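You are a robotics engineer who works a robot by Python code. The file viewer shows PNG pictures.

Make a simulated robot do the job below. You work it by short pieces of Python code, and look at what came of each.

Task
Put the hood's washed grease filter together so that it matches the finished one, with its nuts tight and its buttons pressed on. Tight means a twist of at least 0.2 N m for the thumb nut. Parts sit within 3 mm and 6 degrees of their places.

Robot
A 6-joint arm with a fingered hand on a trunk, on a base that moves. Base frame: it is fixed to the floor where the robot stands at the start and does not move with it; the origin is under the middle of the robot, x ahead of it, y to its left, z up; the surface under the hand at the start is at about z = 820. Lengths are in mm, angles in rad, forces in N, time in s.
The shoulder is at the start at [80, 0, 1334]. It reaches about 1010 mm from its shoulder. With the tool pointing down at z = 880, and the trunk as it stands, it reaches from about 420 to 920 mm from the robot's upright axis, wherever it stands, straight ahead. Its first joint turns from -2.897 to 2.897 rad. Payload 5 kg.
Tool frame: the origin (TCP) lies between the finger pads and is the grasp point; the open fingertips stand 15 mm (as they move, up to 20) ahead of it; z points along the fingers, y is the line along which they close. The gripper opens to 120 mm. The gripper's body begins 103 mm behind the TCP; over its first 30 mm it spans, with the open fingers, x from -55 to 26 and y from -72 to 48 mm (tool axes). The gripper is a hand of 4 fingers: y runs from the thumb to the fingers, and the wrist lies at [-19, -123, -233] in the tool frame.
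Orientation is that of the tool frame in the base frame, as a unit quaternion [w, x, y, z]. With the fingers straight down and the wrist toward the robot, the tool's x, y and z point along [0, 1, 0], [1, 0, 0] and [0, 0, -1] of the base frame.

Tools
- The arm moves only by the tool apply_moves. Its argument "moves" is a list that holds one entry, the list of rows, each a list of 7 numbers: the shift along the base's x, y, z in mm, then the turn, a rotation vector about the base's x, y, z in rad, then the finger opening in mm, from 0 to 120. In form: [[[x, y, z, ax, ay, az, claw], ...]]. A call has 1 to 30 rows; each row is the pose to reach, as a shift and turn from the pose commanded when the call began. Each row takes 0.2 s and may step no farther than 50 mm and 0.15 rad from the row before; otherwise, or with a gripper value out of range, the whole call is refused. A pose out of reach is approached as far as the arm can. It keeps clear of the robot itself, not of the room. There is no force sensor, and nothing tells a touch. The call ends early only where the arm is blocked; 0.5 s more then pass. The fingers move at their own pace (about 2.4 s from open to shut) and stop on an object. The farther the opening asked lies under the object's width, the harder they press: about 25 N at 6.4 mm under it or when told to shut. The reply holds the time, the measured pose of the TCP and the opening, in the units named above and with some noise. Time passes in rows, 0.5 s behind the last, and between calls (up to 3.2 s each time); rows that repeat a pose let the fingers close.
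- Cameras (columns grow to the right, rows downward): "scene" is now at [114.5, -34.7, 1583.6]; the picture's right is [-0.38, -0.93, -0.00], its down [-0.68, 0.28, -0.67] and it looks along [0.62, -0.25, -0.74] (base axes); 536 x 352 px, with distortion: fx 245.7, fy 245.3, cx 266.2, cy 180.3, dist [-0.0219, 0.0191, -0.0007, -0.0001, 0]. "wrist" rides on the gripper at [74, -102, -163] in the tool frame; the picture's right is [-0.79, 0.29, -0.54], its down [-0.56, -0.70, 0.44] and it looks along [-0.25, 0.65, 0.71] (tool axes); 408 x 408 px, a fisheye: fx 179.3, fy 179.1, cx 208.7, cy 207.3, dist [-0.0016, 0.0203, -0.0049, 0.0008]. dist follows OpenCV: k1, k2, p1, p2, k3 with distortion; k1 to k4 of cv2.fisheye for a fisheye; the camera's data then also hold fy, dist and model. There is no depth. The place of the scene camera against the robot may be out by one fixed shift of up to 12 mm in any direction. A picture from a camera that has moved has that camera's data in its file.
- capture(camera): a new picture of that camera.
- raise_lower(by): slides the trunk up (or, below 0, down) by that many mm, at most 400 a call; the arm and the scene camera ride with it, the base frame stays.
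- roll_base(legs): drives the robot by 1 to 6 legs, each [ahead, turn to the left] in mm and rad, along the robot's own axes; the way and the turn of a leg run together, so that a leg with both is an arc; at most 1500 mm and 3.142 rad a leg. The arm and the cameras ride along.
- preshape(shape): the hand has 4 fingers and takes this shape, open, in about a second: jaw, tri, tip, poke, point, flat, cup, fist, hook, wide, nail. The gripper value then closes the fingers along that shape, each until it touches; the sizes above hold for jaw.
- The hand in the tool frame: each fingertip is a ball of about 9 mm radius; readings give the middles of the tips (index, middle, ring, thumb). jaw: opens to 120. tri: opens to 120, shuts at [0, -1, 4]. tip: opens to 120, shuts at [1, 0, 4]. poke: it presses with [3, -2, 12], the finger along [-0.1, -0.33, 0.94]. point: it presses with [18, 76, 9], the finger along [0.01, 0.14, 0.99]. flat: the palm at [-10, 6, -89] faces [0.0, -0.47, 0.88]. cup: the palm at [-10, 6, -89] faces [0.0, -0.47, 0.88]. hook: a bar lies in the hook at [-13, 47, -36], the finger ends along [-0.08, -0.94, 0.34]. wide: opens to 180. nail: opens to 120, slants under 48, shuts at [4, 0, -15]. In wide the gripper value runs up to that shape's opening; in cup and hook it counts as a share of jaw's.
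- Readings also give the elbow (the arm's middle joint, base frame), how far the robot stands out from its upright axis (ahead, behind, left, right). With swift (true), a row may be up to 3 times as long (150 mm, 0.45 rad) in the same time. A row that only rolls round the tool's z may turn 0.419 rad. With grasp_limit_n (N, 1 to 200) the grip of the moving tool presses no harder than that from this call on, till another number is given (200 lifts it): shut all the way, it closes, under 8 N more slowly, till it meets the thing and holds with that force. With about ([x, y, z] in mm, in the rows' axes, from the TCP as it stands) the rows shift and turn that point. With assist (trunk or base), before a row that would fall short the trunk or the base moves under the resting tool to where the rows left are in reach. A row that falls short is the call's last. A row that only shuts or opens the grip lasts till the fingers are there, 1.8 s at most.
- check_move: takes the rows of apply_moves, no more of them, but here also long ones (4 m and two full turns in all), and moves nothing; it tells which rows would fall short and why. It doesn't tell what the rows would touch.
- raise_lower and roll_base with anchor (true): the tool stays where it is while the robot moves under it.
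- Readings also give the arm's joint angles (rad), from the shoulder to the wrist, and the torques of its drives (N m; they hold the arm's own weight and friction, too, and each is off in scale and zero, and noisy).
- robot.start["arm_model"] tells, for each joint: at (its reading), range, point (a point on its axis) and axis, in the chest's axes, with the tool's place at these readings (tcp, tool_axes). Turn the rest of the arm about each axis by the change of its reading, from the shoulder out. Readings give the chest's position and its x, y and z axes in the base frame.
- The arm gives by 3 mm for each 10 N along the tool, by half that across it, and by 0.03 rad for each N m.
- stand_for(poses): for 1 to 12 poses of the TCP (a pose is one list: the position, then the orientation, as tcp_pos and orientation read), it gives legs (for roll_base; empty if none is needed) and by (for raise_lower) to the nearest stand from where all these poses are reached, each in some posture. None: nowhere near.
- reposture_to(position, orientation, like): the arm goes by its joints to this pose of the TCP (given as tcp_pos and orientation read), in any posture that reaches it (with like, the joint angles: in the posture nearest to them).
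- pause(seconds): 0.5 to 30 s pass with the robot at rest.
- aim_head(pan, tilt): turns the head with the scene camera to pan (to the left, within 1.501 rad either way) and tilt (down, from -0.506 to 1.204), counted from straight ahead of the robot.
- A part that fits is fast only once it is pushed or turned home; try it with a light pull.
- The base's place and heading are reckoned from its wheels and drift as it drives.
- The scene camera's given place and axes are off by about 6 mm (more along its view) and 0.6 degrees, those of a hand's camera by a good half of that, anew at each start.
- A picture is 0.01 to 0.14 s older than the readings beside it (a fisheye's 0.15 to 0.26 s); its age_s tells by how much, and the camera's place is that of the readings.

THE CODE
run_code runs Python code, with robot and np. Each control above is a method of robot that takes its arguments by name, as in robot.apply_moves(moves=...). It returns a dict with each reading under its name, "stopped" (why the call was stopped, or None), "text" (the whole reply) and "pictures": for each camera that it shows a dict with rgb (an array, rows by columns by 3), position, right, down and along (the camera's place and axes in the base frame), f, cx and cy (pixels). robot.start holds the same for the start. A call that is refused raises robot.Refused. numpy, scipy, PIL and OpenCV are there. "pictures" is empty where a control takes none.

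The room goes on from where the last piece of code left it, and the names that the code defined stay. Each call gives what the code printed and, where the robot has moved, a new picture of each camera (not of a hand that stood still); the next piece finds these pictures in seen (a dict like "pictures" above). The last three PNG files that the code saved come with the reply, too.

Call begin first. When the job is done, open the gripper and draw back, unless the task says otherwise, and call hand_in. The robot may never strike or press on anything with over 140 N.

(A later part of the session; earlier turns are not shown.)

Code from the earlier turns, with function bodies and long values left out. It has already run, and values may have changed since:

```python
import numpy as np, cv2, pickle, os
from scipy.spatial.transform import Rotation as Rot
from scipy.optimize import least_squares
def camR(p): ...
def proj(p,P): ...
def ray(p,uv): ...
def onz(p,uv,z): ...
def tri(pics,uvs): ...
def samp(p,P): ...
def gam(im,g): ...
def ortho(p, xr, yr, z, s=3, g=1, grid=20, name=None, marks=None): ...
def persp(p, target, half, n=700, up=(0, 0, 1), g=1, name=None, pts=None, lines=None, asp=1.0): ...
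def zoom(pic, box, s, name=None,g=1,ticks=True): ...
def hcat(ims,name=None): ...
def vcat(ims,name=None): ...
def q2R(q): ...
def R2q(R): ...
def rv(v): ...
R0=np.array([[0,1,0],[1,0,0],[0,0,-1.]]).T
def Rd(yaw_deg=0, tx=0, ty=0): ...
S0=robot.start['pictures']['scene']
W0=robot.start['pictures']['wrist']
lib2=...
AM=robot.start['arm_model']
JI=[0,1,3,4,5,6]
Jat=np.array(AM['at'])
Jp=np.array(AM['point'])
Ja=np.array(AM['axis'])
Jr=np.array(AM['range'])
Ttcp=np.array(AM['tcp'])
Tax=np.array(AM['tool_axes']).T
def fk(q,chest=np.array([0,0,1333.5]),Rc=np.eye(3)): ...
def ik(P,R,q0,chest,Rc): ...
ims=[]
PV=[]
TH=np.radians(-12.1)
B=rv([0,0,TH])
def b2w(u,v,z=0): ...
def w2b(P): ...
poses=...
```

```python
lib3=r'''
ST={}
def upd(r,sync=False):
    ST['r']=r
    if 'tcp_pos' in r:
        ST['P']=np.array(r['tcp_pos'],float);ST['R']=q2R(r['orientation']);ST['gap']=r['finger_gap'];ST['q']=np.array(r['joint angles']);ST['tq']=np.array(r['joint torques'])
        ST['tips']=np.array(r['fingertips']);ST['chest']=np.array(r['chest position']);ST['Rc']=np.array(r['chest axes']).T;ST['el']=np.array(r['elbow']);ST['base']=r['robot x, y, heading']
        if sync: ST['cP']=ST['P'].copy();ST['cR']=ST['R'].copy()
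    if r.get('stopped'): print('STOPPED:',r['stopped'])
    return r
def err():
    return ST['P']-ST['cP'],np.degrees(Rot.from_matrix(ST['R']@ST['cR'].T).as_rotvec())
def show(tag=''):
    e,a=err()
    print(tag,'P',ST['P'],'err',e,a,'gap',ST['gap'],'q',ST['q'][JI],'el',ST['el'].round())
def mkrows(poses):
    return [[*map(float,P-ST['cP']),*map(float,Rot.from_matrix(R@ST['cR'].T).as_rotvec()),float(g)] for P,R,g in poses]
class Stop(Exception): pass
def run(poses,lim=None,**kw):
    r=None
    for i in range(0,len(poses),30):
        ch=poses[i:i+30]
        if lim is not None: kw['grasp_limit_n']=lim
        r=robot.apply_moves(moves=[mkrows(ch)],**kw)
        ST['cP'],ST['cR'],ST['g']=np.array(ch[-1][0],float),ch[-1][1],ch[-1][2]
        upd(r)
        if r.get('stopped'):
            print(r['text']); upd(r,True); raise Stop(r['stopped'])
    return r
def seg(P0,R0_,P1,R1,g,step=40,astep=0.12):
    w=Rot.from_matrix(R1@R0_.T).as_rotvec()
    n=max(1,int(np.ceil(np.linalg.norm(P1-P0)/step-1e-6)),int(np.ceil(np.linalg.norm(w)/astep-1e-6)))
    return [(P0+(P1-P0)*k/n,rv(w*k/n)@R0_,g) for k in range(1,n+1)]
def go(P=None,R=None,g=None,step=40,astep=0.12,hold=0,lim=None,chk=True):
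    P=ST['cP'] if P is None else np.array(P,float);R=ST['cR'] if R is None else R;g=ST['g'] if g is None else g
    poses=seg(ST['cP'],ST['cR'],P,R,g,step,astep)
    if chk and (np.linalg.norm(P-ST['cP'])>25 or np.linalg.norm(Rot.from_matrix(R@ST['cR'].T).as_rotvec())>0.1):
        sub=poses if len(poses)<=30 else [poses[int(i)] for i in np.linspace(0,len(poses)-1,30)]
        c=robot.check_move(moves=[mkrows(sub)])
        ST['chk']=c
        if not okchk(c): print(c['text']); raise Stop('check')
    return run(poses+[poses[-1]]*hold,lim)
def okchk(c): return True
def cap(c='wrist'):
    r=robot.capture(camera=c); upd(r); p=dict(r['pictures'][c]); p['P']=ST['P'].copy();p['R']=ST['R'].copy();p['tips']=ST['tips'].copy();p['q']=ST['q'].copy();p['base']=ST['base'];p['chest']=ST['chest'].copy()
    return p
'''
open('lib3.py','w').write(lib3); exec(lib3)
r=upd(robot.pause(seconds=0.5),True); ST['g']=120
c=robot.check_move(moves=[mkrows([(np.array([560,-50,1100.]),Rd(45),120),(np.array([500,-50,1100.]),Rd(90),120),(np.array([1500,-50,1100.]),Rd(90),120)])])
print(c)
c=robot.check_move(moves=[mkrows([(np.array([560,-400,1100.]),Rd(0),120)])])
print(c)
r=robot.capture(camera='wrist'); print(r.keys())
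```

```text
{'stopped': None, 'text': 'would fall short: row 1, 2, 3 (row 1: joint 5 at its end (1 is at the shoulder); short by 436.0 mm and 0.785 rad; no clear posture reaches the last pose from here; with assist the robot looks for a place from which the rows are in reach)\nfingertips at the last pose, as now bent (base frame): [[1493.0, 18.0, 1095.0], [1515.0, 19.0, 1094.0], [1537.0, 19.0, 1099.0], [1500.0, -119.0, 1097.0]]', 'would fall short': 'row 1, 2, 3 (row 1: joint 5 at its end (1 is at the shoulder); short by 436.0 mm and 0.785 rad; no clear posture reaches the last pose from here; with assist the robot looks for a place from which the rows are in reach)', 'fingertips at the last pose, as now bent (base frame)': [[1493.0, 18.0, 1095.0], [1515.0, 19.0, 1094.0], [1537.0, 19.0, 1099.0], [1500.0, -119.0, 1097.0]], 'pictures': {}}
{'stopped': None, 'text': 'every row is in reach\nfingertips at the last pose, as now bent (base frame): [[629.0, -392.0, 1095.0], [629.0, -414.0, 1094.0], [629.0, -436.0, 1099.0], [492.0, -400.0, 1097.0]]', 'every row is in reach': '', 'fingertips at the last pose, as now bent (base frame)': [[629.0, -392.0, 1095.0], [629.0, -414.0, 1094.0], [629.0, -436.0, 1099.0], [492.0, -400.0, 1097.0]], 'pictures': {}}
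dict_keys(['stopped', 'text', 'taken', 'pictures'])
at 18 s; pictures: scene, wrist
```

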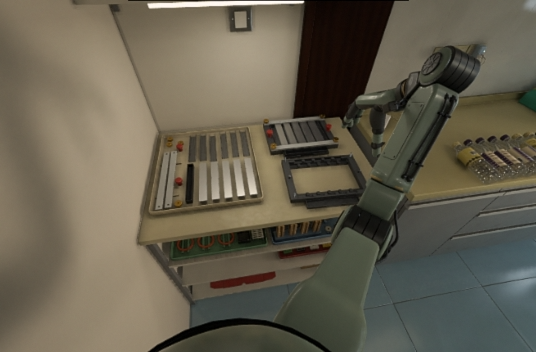

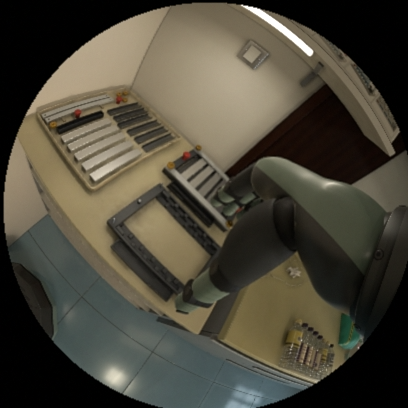

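```python
def okchk(c): return 'every row is in reach' in c['text']
def Rb(yaw=0,tx=0,ty=0): return Rd(yaw+np.degrees(TH),tx,ty)
def bestik(P,R,chest,Rc,q0=None):
    best=None
    d=Rc.T@(P-chest); a=-np.arctan2(d[1],d[0]-80)
    for s in ([q0] if q0 is not None else [[a,1.2,0,1.2,0,-1.5,0],[a,1.2,0,1.2,0.7,-1.5,-1],[a,1.2,0,1.2,-0.7,-1.5,1]]):
        q,e=ik(P,R,s,chest,Rc)
        if best is None or e<best[1]-0.01: best=(q,e)
        if e<0.5: break
    return best
def study(u,v,h,items,head=0):
    chest=b2w(u,v,h);Rc=rv([0,0,TH+head])
    print('stand',u,v,h)
    for n,P,yaws in items:
        s=n.ljust(8)
        for y in yaws:
            q,e=bestik(b2w(*P),Rb(y),chest,Rc)
            el=w2b(fk(q,chest,Rc)[2][3])
            s+=' | %d: '%y+('X%.0f'%e if e>0.5 else 'q4 %.1f q5 %.1f q6 %.1f q7 %.1f el %d,%d'%(q[3],q[4],q[5],q[6],el[0],el[2]))
        print(s)
items=[('nutfar',(1135,286,835),[0,30]),('darkL',(1045,178,835),[90]),('darkLup',(1045,178,930),[90]),('bar',(900,290,835),[90]),('brightR',(820,-70,835),[90]),('frL',(750,-240,850),[90,-90]),('frLup',(750,-240,950),[90,-90]),('frR',(750,-480,850),[90,-90]),('frRup',(750,-480,950),[90,-90]),('stFL',(670,-220,880),[-60,0,60]),('stBR',(850,-510,880),[-90,-30,30]),('drip',(625,-360,840),[0])]
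for h in (1250,1333,1420): study(255,-60,h,items)
```

```text
stand 255 -60 1250
nutfar   | 0: X19 | 30: X19
darkL    | 90: X7
darkLup  | 90: q4 0.5 q5 0.6 q6 -1.6 q7 -1.4 el 726,1150
bar      | 90: q4 1.2 q5 0.6 q6 -1.7 q7 -1.0 el 613,971
brightR  | 90: X57
frL      | 90: X130 | -90: X26
frLup    | 90: X178 | -90: X77
frR      | 90: X27 | -90: q4 1.8 q5 -0.5 q6 -1.8 q7 0.7 el 500,897
frRup    | 90: X43 | -90: q4 1.9 q5 -0.6 q6 -2.0 q7 0.6 el 542,934
stFL     | -60: X7 | 0: X2 | 60: X99
stBR     | -90: q4 1.5 q5 -0.5 q6 -1.7 q7 0.8 el 575,959 | -30: q4 1.6 q5 0.2 q6 -1.6 q7 -0.2 el 525,944 | 30: q4 1.0 q5 0.7 q6 -1.8 q7 -1.2 el 547,1027
drip     | 0: q4 2.2 q5 0.6 q6 -2.0 q7 -0.7 el 380,853
stand 255 -60 1333
nutfar   | 0: X40 | 30: X40
darkL    | 90: X26
darkLup  | 90: X5
bar      | 90: q4 1.1 q5 0.6 q6 -1.5 q7 -1.2 el 601,1040
brightR  | 90: X9
frL      | 90: X81 | -90: q4 2.0 q5 -0.7 q6 -1.9 q7 1.1 el 425,934
frLup    | 90: X139 | -90: X35
frR      | 90: X2 | -90: q4 1.7 q5 -0.5 q6 -1.6 q7 0.8 el 474,963
frRup    | 90: X28 | -90: q4 1.8 q5 -0.5 q6 -1.8 q7 0.7 el 507,985
stFL     | -60: q4 2.4 q5 -0.5 q6 -1.8 q7 0.6 el 314,924 | 0: q4 2.4 q5 0.4 q6 -1.7 q7 -0.5 el 329,924 | 60: X55
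stBR     | -90: q4 1.3 q5 -0.5 q6 -1.6 q7 0.9 el 555,1021 | -30: q4 1.5 q5 0.2 q6 -1.4 q7 -0.2 el 506,1005 | 30: q4 0.9 q5 0.6 q6 -1.6 q7 -1.4 el 541,1095
drip     | 0: q4 2.1 q5 0.6 q6 -1.8 q7 -0.9 el 358,927
stand 255 -60 1420
nutfar   | 0: X71 | 30: X71
darkL    | 90: X53
darkLup  | 90: X24
bar      | 90: q4 0.8 q5 0.6 q6 -1.3 q7 -1.3 el 606,1132
brightR  | 90: q4 1.4 q5 0.7 q6 -1.9 q7 -1.7 el 509,1052
frL      | 90: X22 | -90: q4 1.8 q5 -0.6 q6 -1.7 q7 1.3 el 398,1016
frLup    | 90: X89 | -90: q4 2.0 q5 -0.7 q6 -2.0 q7 1.1 el 431,1022
frR      | 90: X17 | -90: q4 1.5 q5 -0.5 q6 -1.4 q7 0.9 el 459,1041
frRup    | 90: X7 | -90: q4 1.7 q5 -0.5 q6 -1.6 q7 0.8 el 477,1052
stFL     | -60: q4 2.2 q5 -0.4 q6 -1.5 q7 0.7 el 273,1016 | 0: q4 2.2 q5 0.4 q6 -1.5 q7 -0.6 el 297,1014 | 60: X5
stBR     | -90: q4 1.2 q5 -0.5 q6 -1.4 q7 1.0 el 545,1098 | -30: q4 1.3 q5 0.2 q6 -1.2 q7 -0.3 el 495,1080 | 30: q4 0.5 q5 0.7 q6 -1.4 q7 -1.5 el 547,1196
drip     | 0: q4 1.9 q5 0.6 q6 -1.5 q7 -1.0 el 346,1011
at 18 s; pictures: none, as the robot has not moved
```

```python
r=upd(robot.roll_base(legs=[[0,-0.214]]),True); print(r['robot x, y, heading'],r['stands out'],r['stopped'])
r=upd(robot.roll_base(legs=[[120,-0.35],[120,0.35]]),True); print(r['text'])
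print(w2b([*ST['base'][:2],0]))
```

```text
[-1.3, 1.9, -0.217] [618.0, 296.0, 338.0, 560.0] None
time: 22.9
tcp_pos: [625.6, -680.5, 1144.0]
orientation: [0.001, 0.782, 0.624, 0.001]
finger_gap: 119.6
shape: jaw
fingertips: [[8.5, 68.4, 3.6], [-14.9, 69.4, 5.2], [-36.3, 68.2, -0.5], [0.7, -69.7, 2.1]]
joint angles: [1.002, 0.97, 0.0, 1.503, 0.595, -2.009, -0.616]
joint torques: [1.04, 29.6, -1.2, 6.0, 0.75, 0.97, -0.1]
elbow: [421.6, -445.3, 1134.0]
trunk travel left (down, up): [-613.0, 227.0]
robot x, y, heading: [223.1, -89.2, -0.219]
stands out: [617.0, 296.0, 338.0, 561.0]
chest position: [220.0, -91.0, 1333.4]
chest axes: [[0.9752, -0.2215, 0.0005], [0.2215, 0.9752, 0.0004], [-0.0006, -0.0003, 1.0]]
head pan, tilt: [-0.389, 0.831]
[236.84 -40.45   0.  ]
at 23 s; pictures: scene, wrist
```

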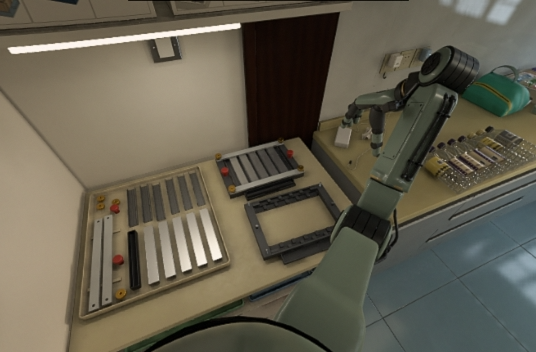

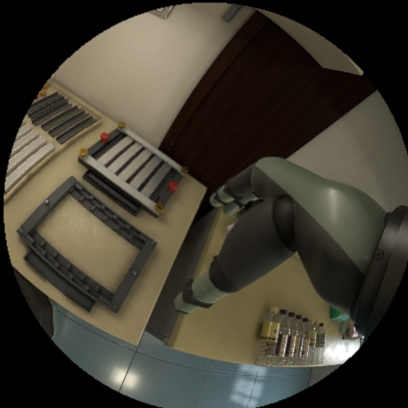

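```python
lib4=r'''
TH=np.radians(-12.1); B=rv([0,0,TH])
def b2w(P): return B@np.asarray(P,float)
def w2b(P): return np.asarray(P,float)@B
def upd(r,sync=False):
    ST['r']=r
    if 'tcp_pos' in r:
        ST['P']=w2b(r['tcp_pos']);ST['R']=B.T@q2R(r['orientation']);ST['gap']=r['finger_gap'];ST['q']=np.array(r['joint angles']);ST['tq']=np.array(r['joint torques'])
        ST['tips']=np.array(r['fingertips']);ST['chest']=w2b(r['chest position']);ST['Rc']=B.T@np.array(r['chest axes']).T;ST['el']=w2b(r['elbow']);ST['base']=r['robot x, y, heading']
        if sync: ST['cP']=ST['P'].copy();ST['cR']=ST['R'].copy()
    if r.get('stopped'): print('STOPPED:',r['stopped'])
    return r
def mkrows(poses):
    return [[*map(float,b2w(P-ST['cP'])),*map(float,b2w(Rot.from_matrix(R@ST['cR'].T).as_rotvec())),float(g)] for P,R,g in poses]
def okchk(c): return 'every row is in reach' in c['text']
def tob(p):
    p=dict(p)
    for k in ('position','right','down','along'): p[k]=w2b(p[k])
    return p
PICS=[]
def cap(c='wrist',n=1,tag=''):
    ps=[robot.capture(camera=c)['pictures'][c] for i in range(n)]
    p=tob(ps[-1])
    if n>1: p['rgb']=np.mean([x['rgb'] for x in ps],0).round().astype(np.uint8)
    for k in ('P','R','tips','q','chest','cP','cR','gap'): p[k]=np.copy(ST[k])
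    p['base']=ST['base'];p['cam']=c;p['tag']=tag;p['id']=len(PICS)
    PICS.append(p); return p
def trunk(by,**kw):
    z0=ST['chest'][2]
    r=upd(robot.raise_lower(by=float(by),**kw))
    if not kw.get('anchor'): ST['cP']=ST['cP']+np.array([0,0,ST['chest'][2]-z0])
    return r
def reach(P,R,h=None):
    ch=ST['chest'].copy()
    if h is not None: ch[2]=h
    q,e=ik(np.array(P,float),R,ST['q'],ch,ST['Rc'])
    pts=fk(q,ch,ST['Rc'])[2]
    return 'e %.1f q %s el %s wr %s'%(e,q[JI],pts[3].round(),pts[5].round())
'''
open('lib4.py','w').write(lib4); exec(lib4)
upd(robot.pause(seconds=0.5),True)
show()
print(np.degrees(Rot.from_matrix(ST['R']@R0.T).as_rotvec()))
ST['cR']=ST['R'].copy()
S1=cap('scene',3);W1=cap('wrist',3)
for P,R in [((950,-450,1000),Rd(0)),((950,-450,1000),Rd(0,-20)),((950,-450,1000),Rd(0,20)),((950,-450,1000),Rd(-60)),((1000,-350,1000),Rd(-30,-20)),((800,-400,980),Rd(-30,0))]:
    print(P,R[:,2],reach(P,R))
ortho(S1,(550,1250),(-650,400),830,s=1.2,grid=50,name='a.png',g=0.8)
```

```text
P [ 754.72 -534.06 1143.9 ] err [0. 0. 0.] [0. 0. 0.] gap 119.6 q [ 1.    0.97  1.5   0.59 -2.01 -0.62] el [ 506. -347. 1134.]
[ 0.02 -0.16 -0.72]
(950, -450, 1000) [ 0.  0. -1.] e 0.0 q [ 0.68  0.91  1.13  0.4  -1.52 -0.61] el [ 580. -264. 1115.] wr [ 827. -469. 1233.]
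(950, -450, 1000) [ 0.34  0.   -0.94] e 0.0 q [ 0.76  0.71  1.35  0.65 -1.29 -0.69] el [ 526. -248. 1050.] wr [ 755. -469. 1177.]
(950, -450, 1000) [-0.34  0.   -0.94] e 0.0 q [ 0.61  1.21  0.57  0.17 -1.54 -0.6 ] el [ 637. -272. 1228.] wr [ 914. -469. 1261.]
(950, -450, 1000) [ 0.  0. -1.] e 0.0 q [ 0.5   0.83  1.29 -0.31 -1.55  0.45] el [ 601. -203. 1089.] wr [ 872. -353. 1233.]
(1000, -350, 1000) [ 0.3  -0.17 -0.94] e 0.0 q [ 0.41  0.58  1.61 -0.09 -1.19  0.09] el [ 547. -147. 1013.] wr [ 821. -269. 1177.]
(800, -400, 980) [ 0.  0. -1.] e 0.0 q [ 0.69  0.48  1.91  0.11 -1.75 -0.12] el [ 485. -187.  991.] wr [ 684. -355. 1213.]
at 23 s; pictures: scene, wrist, a.png
```

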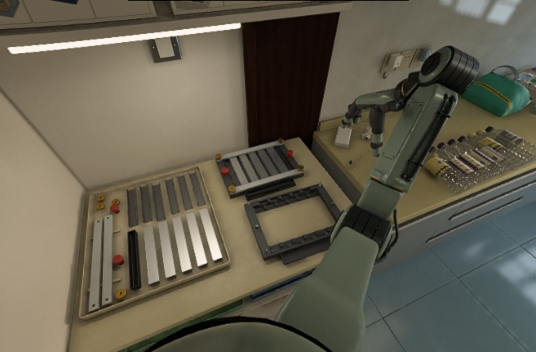

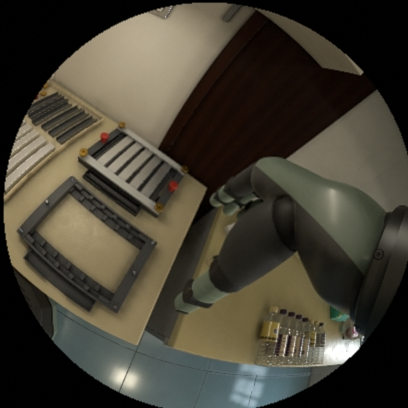

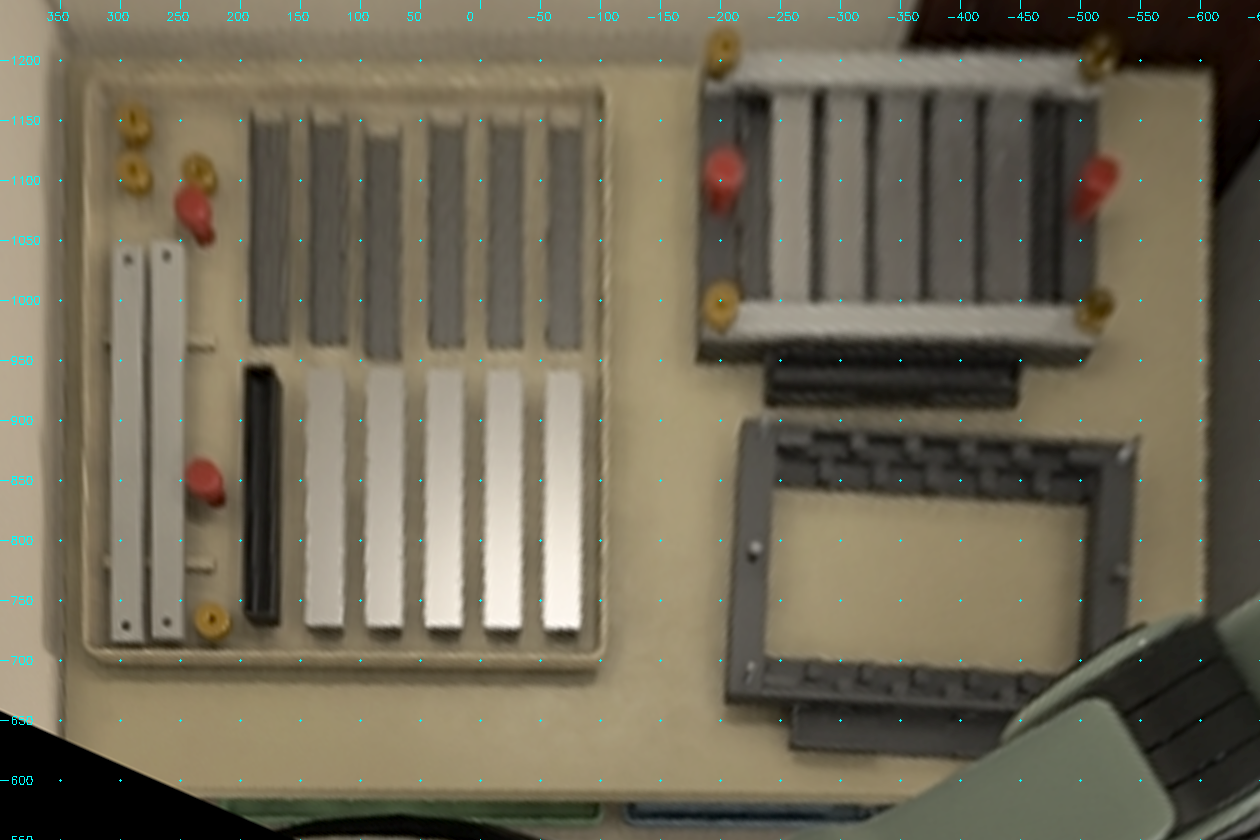

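```python
go((800,-500,1050),Rd(0),g=60)
go((960,-480,990),Rd(0)); show(); a=cap(n=3,tag='fin1')
go((1000,-340,980),Rd(0,-10)); show(); b=cap(n=3,tag='fin2')
ortho(a,(880,1200),(-560,-150),865,s=3,grid=20,name='a.png',g=0.7)
ortho(b,(880,1200),(-560,-150),865,s=3,grid=20,name='b.png',g=0.7)
```

```text
P [ 960.19 -480.19  991.  ] err [ 0.19 -0.19  1.  ] [ 0.22  0.27 -0.24] gap 59.9 q [ 0.7   0.99  0.93  0.41 -1.42 -0.67] el [ 584. -281. 1143.]
 P [ 999.9  -339.14  982.4 ] err [-0.1   0.86  2.4 ] [-0.16  0.11 -0.22] gap 59.9 q [ 0.53  0.72  1.38  0.39 -1.36 -0.47] el [ 570. -197. 1051.]
at 27 s; pictures: scene, wrist, a.png, b.png
```

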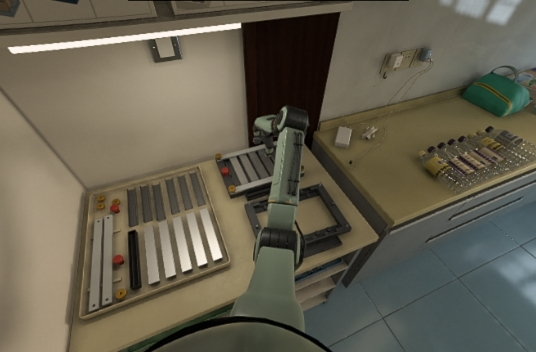

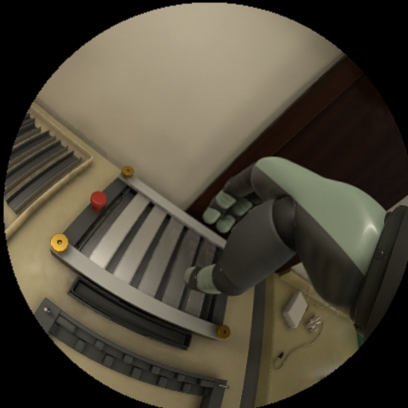

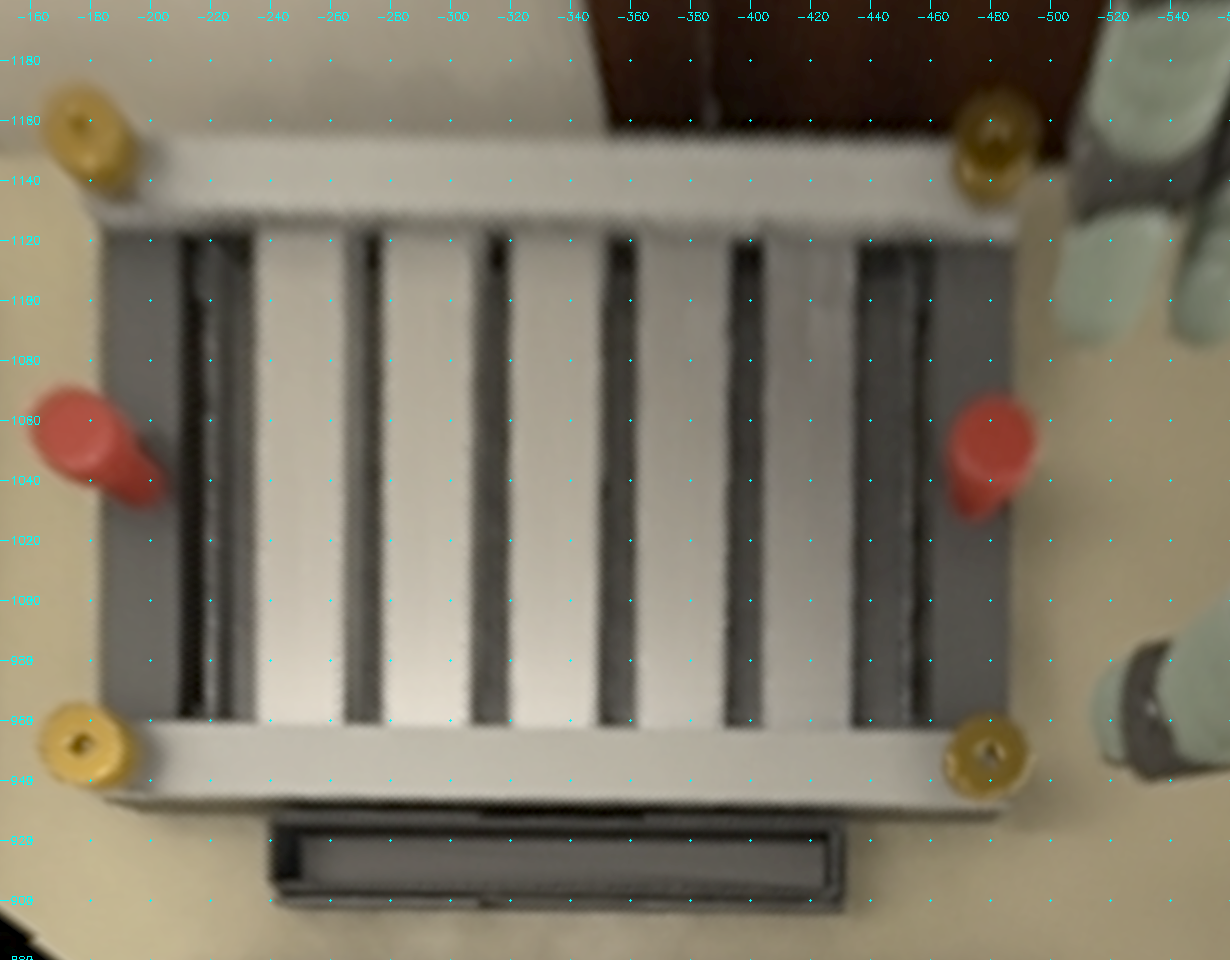

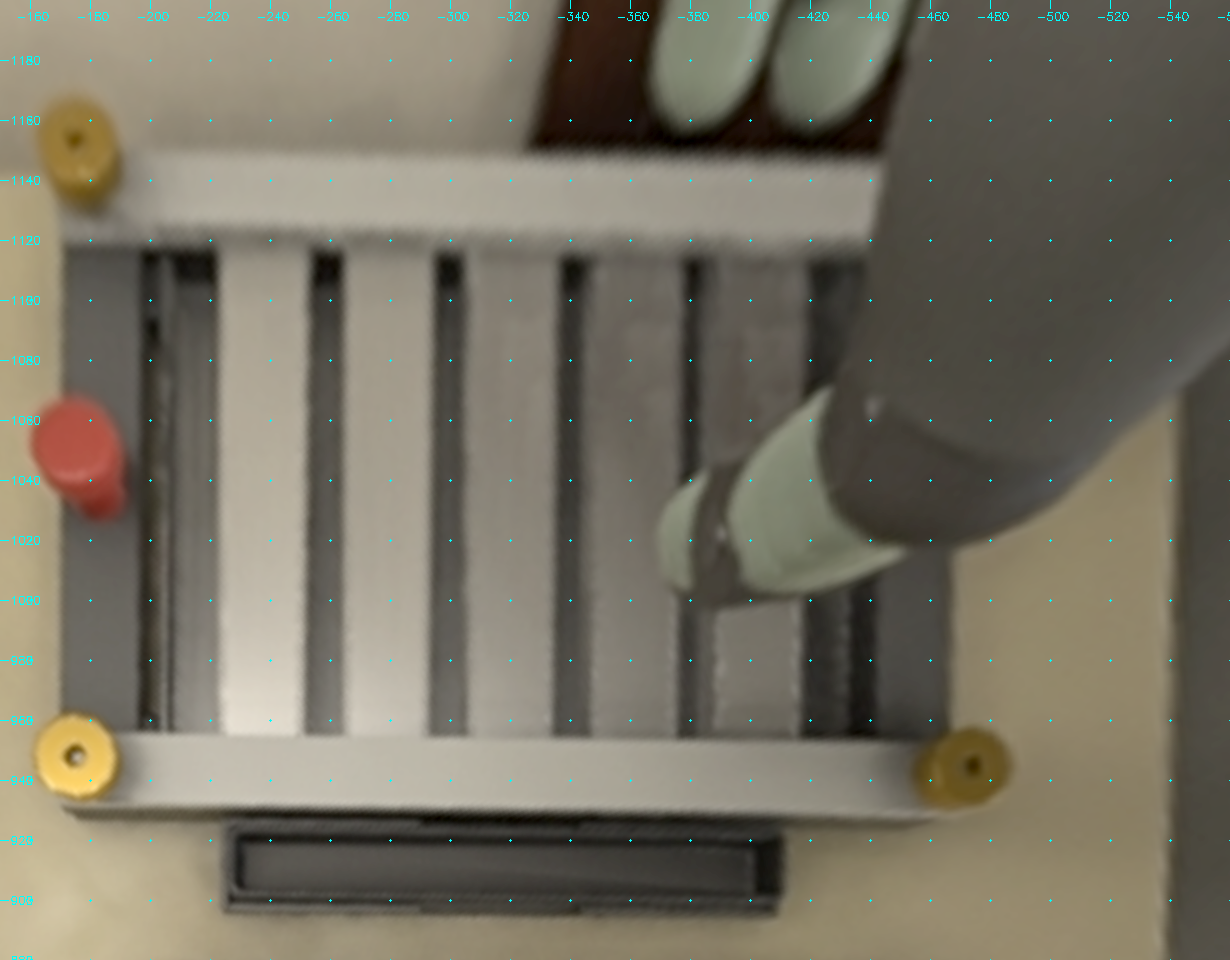

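```python
for P,R in [((850,-420,960),Rd(0)),((780,-450,950),Rd(-30)),((760,-330,950),Rd(-70)),((800,-400,950),Rd(-110)),((800,-280,950),Rd(-10))]:
    print(P,reach(P,R),'|',reach(P,R,1420))
trunk(85); show()
go((850,-420,960),Rd(0)); show(); a=cap(n=3,tag='fr1')
go((780,-450,950),Rd(-30)); show(); b=cap(n=3,tag='fr2')
ortho(a,(590,900),(-560,-170),845,s=3,grid=20,name='a.png',g=0.6)
ortho(b,(590,900),(-560,-170),845,s=3,grid=20,name='b.png',g=0.6)
```

```text
(850, -420, 960) e 0.0 q [ 0.75  0.63  1.55  0.43 -1.68 -0.61] el [ 511. -232. 1028.] wr [ 727. -439. 1193.] | e 0.0 q [ 0.75  0.55  1.43  0.43 -1.49 -0.69] el [ 491. -213. 1093.] wr [ 727. -439. 1193.]
(780, -450, 950) e 0.0 q [ 0.79  0.48  1.81  0.17 -1.66 -0.21] el [ 468. -202.  989.] wr [ 664. -405. 1183.] | e 0.0 q [ 0.79  0.38  1.69  0.17 -1.44 -0.25] el [ 443. -177. 1056.] wr [ 664. -405. 1183.]
(760, -330, 950) e 0.0 q [ 0.42  0.32  2.07 -0.46 -1.88  0.53] el [ 465. -113.  959.] wr [ 700. -221. 1183.] | e 0.0 q [ 0.42  0.2   1.95 -0.44 -1.65  0.64] el [ 423.  -93. 1029.] wr [ 700. -221. 1183.]
(800, -400, 950) e 0.0 q [ 0.42  0.6   1.59 -0.72 -2.    1.11] el [ 551. -152. 1019.] wr [ 824. -278. 1183.] | e 0.0 q [ 0.42  0.51  1.46 -0.67 -1.84  1.26] el [ 526. -141. 1084.] wr [ 824. -278. 1183.]
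(800, -280, 950) e 0.0 q [ 0.56  0.33  2.05  0.24 -1.78 -0.28] el [ 457. -136.  961.] wr [ 676. -278. 1183.] | e 0.0 q [ 0.56  0.22  1.93  0.24 -1.54 -0.33] el [ 419. -111. 1031.] wr [ 676. -278. 1183.]
 P [1000.17 -339.9  1065.8 ] err [0.17 0.1  0.4 ] [ 0.02 -0.03 -0.2 ] gap 59.9 q [ 0.53  0.72  1.37  0.39 -1.36 -0.47] el [ 569. -197. 1138.]
 P [ 850.01 -419.44  961.  ] err [0.01 0.56 1.  ] [-0.09  0.07 -0.08] gap 60.1 q [ 0.75  0.55  1.44  0.43 -1.5  -0.69] el [ 490. -212. 1088.]
 P [ 779.3  -449.33  950.5 ] err [-0.7   0.67  0.5 ] [ 0.07 -0.09 -0.25] gap 60.1 q [ 0.79  0.38  1.7   0.17 -1.45 -0.24] el [ 442. -177. 1055.]
at 32 s; pictures: scene, wrist, a.png, b.png
```

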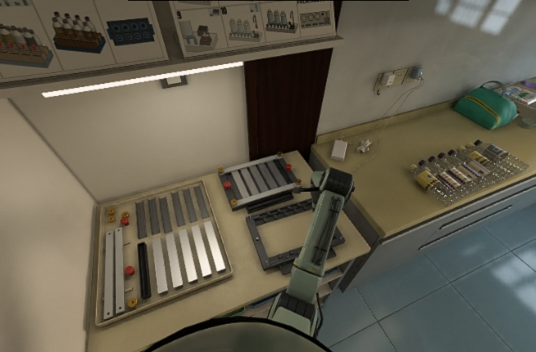

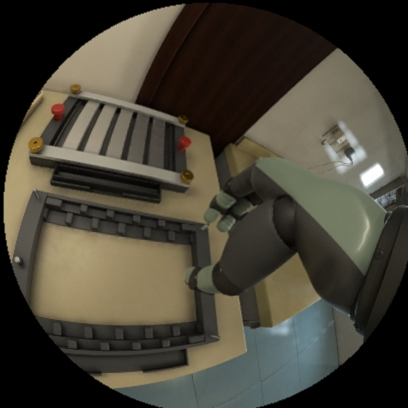

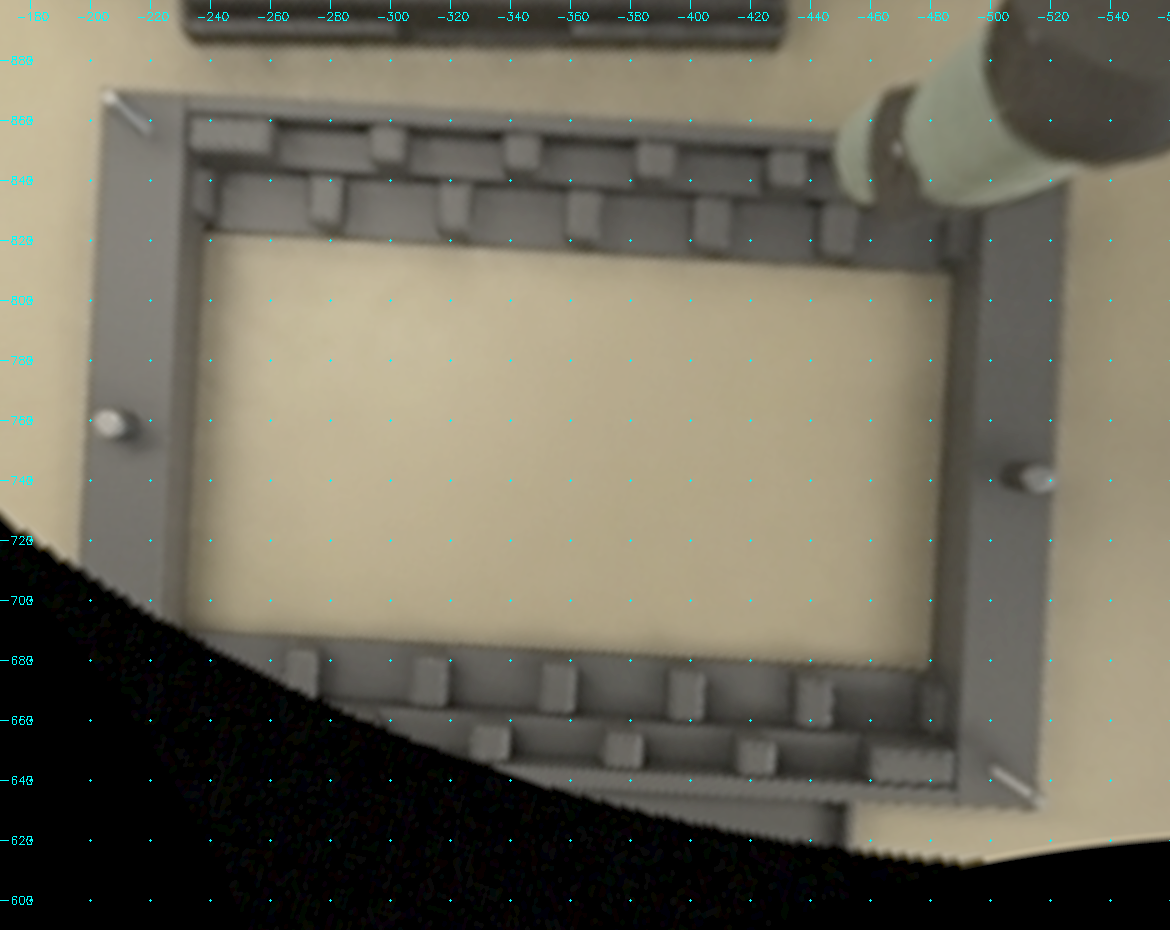

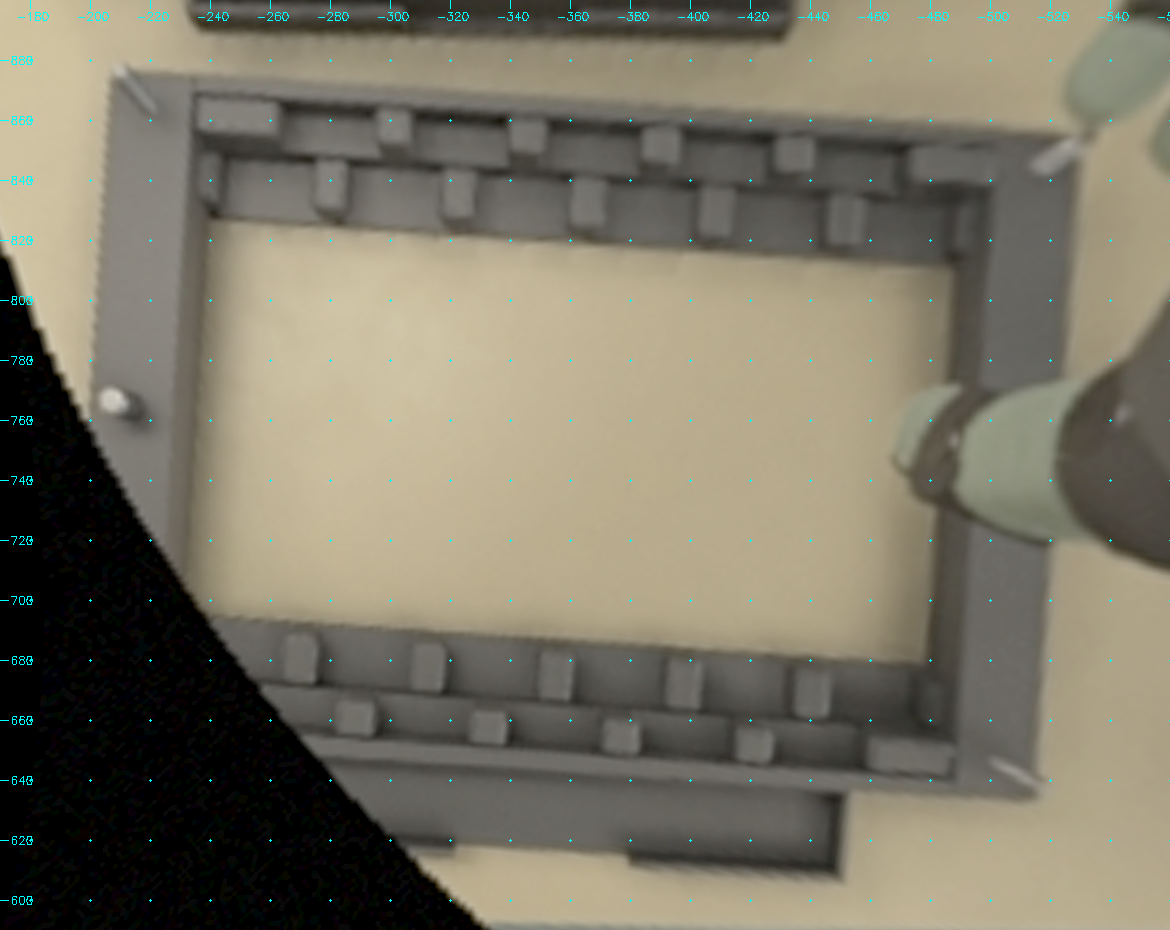

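```python
L=[]
for P,R in [((740,-400,950),Rd(-70)),((720,-360,950),Rd(-100)),((720,-320,940),Rd(-50,-15)),((780,-300,950),Rd(-10)),((740,-420,950),Rd(0)),((800,-400,950),Rd(25,-15))]:
    go(P,R); robot.pause(seconds=0.5); upd(robot.pause(seconds=0.5)); show(); L.append(cap(n=3,tag='fr'))
vcat([hcat([p['rgb'] for p in L[:3]]),hcat([p['rgb'] for p in L[3:]])],'a.png')
```

```text
P [ 739.8 -399.6  950.7] err [-0.2  0.4  0.7] [ 0.33  0.1  -0.1 ] gap 60.1 q [ 0.58  0.24  1.9  -0.36 -1.6   0.52] el [ 429. -117. 1034.]
 P [ 718.97 -359.68  949.8 ] err [-1.03  0.32 -0.2 ] [-0.    0.11 -0.05] gap 60.1 q [ 0.43  0.26  1.87 -0.65 -1.87  1.02] el [ 442. -105. 1037.]
 P [ 719.29 -320.14  940.9 ] err [-0.71 -0.14  0.9 ] [ 0.17  0.11 -0.24] gap 60.1 q [ 0.49 -0.1   2.16 -0.31 -1.21  0.35] el [ 309.  -43. 1010.]
 P [ 780.11 -300.45  950.5 ] err [ 0.11 -0.45  0.5 ] [-0.    0.16 -0.23] gap 60.1 q [ 0.63  0.21  1.95  0.27 -1.57 -0.38] el [ 412. -121. 1025.]
 P [ 741.04 -418.77  951.7 ] err [1.04 1.23 1.7 ] [-0.    0.    0.08] gap 60.1 q [ 0.9   0.37  1.71  0.5  -1.64 -0.77] el [ 426. -188. 1051.]
 P [ 799.43 -401.04  952.2 ] err [-0.57 -1.04  2.2 ] [-0.24  0.29 -0.05] gap 60.1 q [ 0.92  0.48  1.41  0.88 -1.61 -1.2 ] el [ 448. -224. 1075.]
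at 48 s; pictures: scene, wrist, a.png
```

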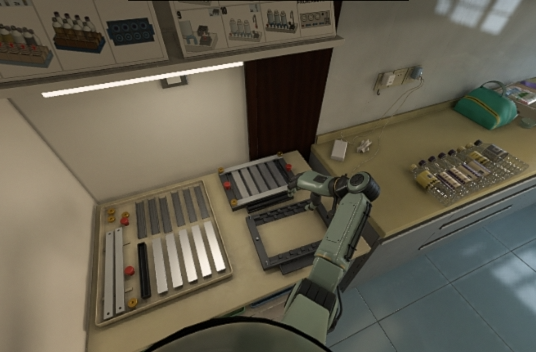

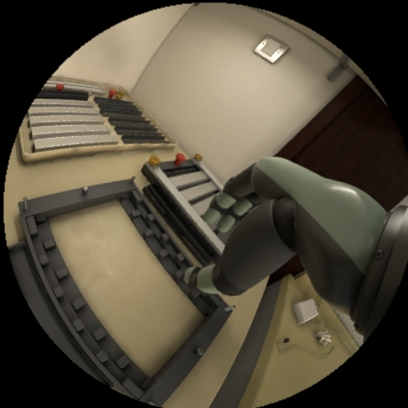

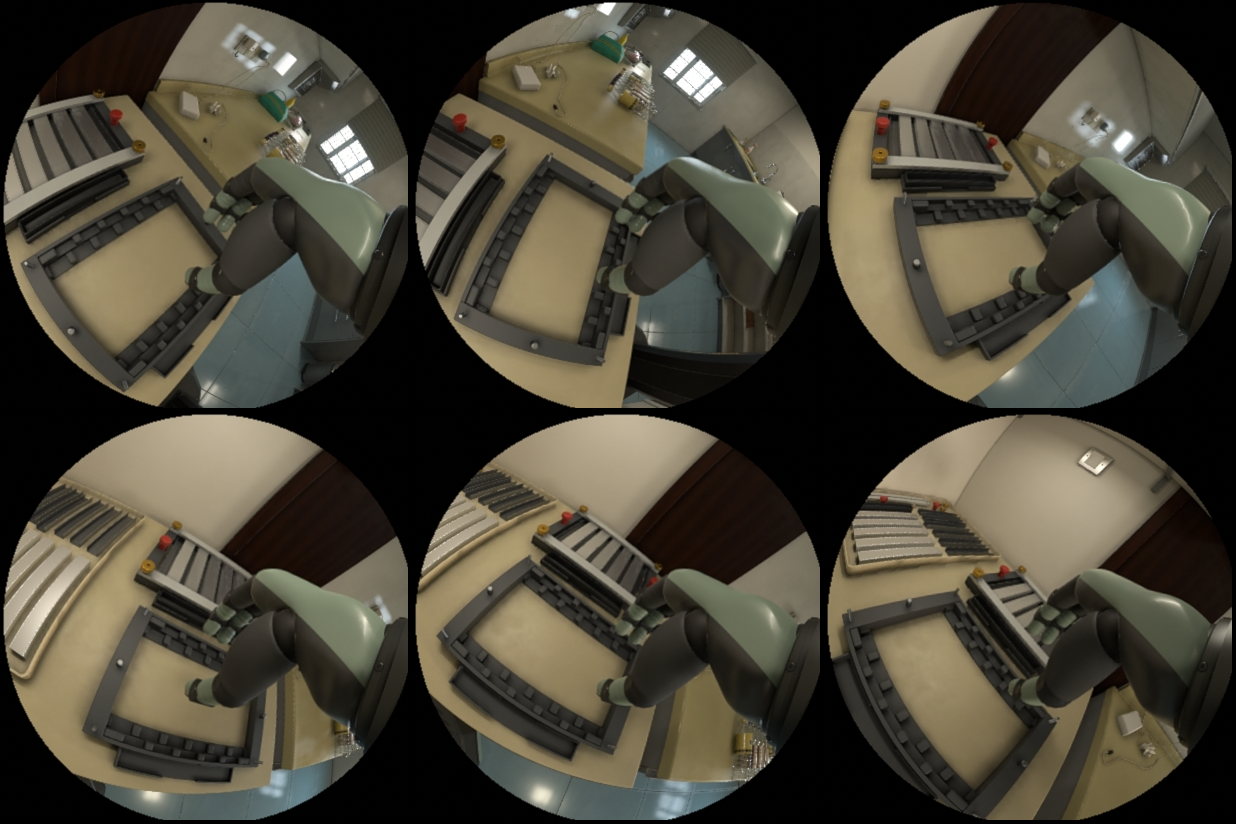

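```python
L=[]
poses=[((800,-250,980),Rd(0)),((820,-80,960),Rd(0)),((800,100,950),Rd(10)),((850,150,950),Rd(60)),((960,120,950),Rd(50,-10)),((1020,150,950),Rd(10,-15)),((1030,-80,950),Rd(0,-10)),((950,-60,950),Rd(-50,-10))]
for P,R in poses: print(P,reach(P,R))
for P,R in poses:
    go(P,R); upd(robot.pause(seconds=0.5)); show(); L.append(cap(n=3,tag='tray'))
vcat([hcat([p['rgb'] for p in L[:4]]),hcat([p['rgb'] for p in L[4:]])],'a.png')
print([p['id'] for p in L])
```

```text
(800, -250, 980) e 0.0 q [ 0.54  0.24  2.    0.32 -1.66 -0.43] el [ 430. -116. 1033.] wr [ 677. -269. 1213.]
(820, -80, 960) e 0.0 q [ 0.13  0.13  2.08  0.09 -1.57 -0.11] el [ 405.  -58. 1020.] wr [ 697.  -99. 1193.]
(800, 100, 950) e 0.0 q [-0.29  0.11  2.08 -0.06 -1.55  0.08] el [ 394.  -22. 1018.] wr [ 682.   60. 1183.]
(850, 150, 950) e 0.0 q [-0.17  0.36  1.71  0.49 -1.63 -0.75] el [ 493.  -16. 1052.] wr [ 805.   34. 1183.]
(960, 120, 950) e 0.0 q [-0.06  0.49  1.44  0.58 -1.34 -0.78] el [ 539.  -33. 1077.] wr [ 871.  -16. 1158.]
(1020, 150, 950) e 0.0 q [-0.28  0.47  1.43 -0.08 -0.99  0.1 ] el [ 524.   12. 1072.] wr [ 847.  100. 1143.]
(1030, -80, 950) e 0.0 q [ 0.09  0.49  1.44  0.08 -1.11 -0.1 ] el [ 538.  -67. 1077.] wr [ 868.  -99. 1158.]
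(950, -60, 950) e 0.0 q [-0.2   0.41  1.56 -0.69 -1.51  0.93] el [ 509.   -9. 1060.] wr [ 831.   51. 1158.]
 P [ 798.65 -249.53  981.8 ] err [-1.35  0.47  1.8 ] [-0.03  0.32 -0.08] gap 60.1 q [ 0.54  0.25  2.    0.32 -1.67 -0.43] el [ 432. -115. 1033.]
 P [819.23 -79.34 961.6 ] err [-0.77  0.66  1.6 ] [-0.11  0.23  0.01] gap 60.1 q [ 0.13  0.13  2.09  0.08 -1.58 -0.11] el [ 404.  -53. 1024.]
 P [799.39 101.01 950.9 ] err [-0.61  1.01  0.9 ] [-0.19  0.13 -0.01] gap 60.1 q [-0.28  0.11  2.08 -0.06 -1.55  0.08] el [ 395.  -22. 1018.]
 P [850.19 150.25 951.6 ] err [0.19 0.25 1.6 ] [-0.21  0.15 -0.21] gap 60.1 q [-0.17  0.37  1.72  0.48 -1.63 -0.74] el [ 493.  -17. 1055.]
 P [959.12 121.14 950.6 ] err [-0.88  1.14  0.6 ] [-0.12  0.17  0.21] gap 60.1 q [-0.07  0.49  1.43  0.58 -1.34 -0.78] el [ 538.  -34. 1081.]
 P [1019.81  151.44  949.7 ] err [-0.19  1.44 -0.3 ] [-0.05  0.04 -0.03] gap 60.1 q [-0.28  0.47  1.43 -0.09 -0.99  0.1 ] el [ 527.   13. 1072.]
 P [1030.1   -79.74  950.6 ] err [0.1  0.26 0.6 ] [-0.01 -0.04  0.12] gap 60.1 q [ 0.09  0.49  1.44  0.08 -1.11 -0.11] el [ 538.  -68. 1074.]
 P [948.2  -58.85 952.2 ] err [-1.8   1.15  2.2 ] [ 0.02  0.12 -0.14] gap 60.1 q [-0.19  0.41  1.57 -0.69 -1.51  0.93] el [ 508.   -6. 1062.]
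[12, 13, 14, 15, 16, 17, 18, 19]
at 64 s; pictures: scene, wrist, a.png
```

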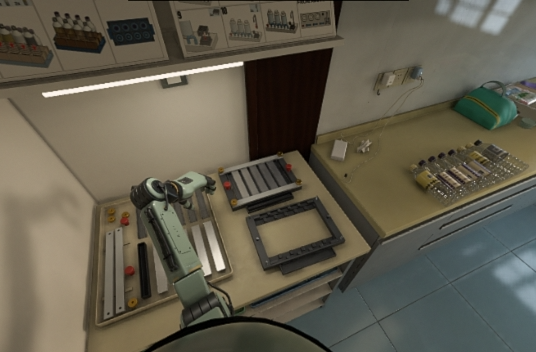

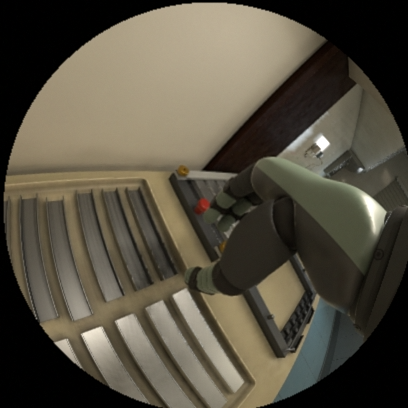

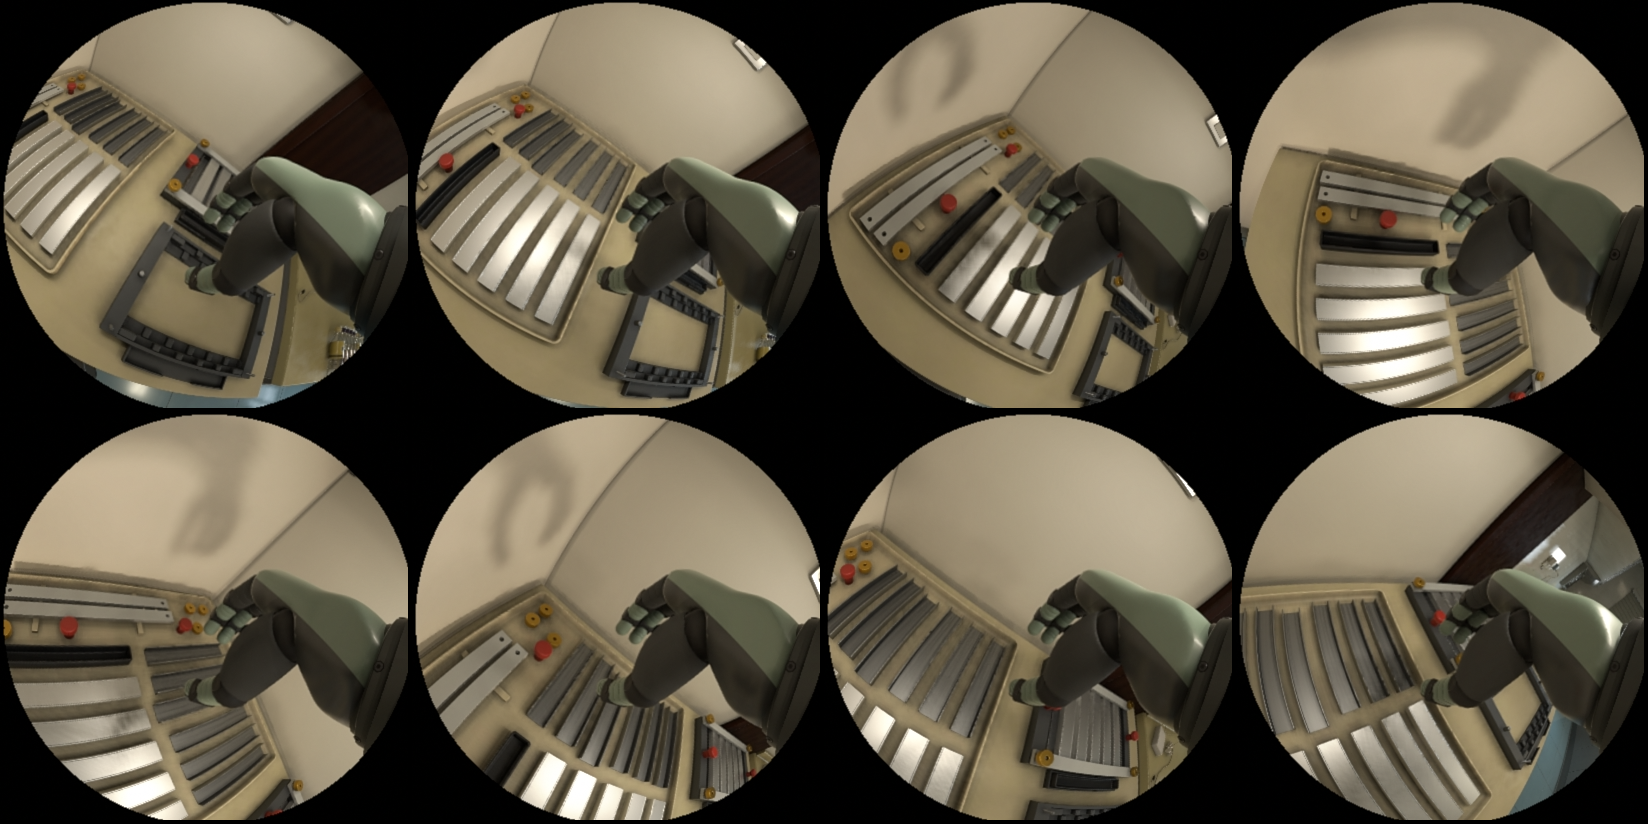

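```python
def save_state():
    pickle.dump(PICS,open('pics.pkl','wb'))
save_state()
ortho(PICS[14],(670,1000),(20,350),835,s=3,name='a.png',g=0.8)
ortho(PICS[17],(880,1200),(20,350),835,s=3,name='b.png',g=0.8)
ortho(PICS[18],(880,1200),(-130,200),835,s=3,name='c.png',g=0.8)
```

```text
at 64 s; pictures: a.png, b.png, c.png
```

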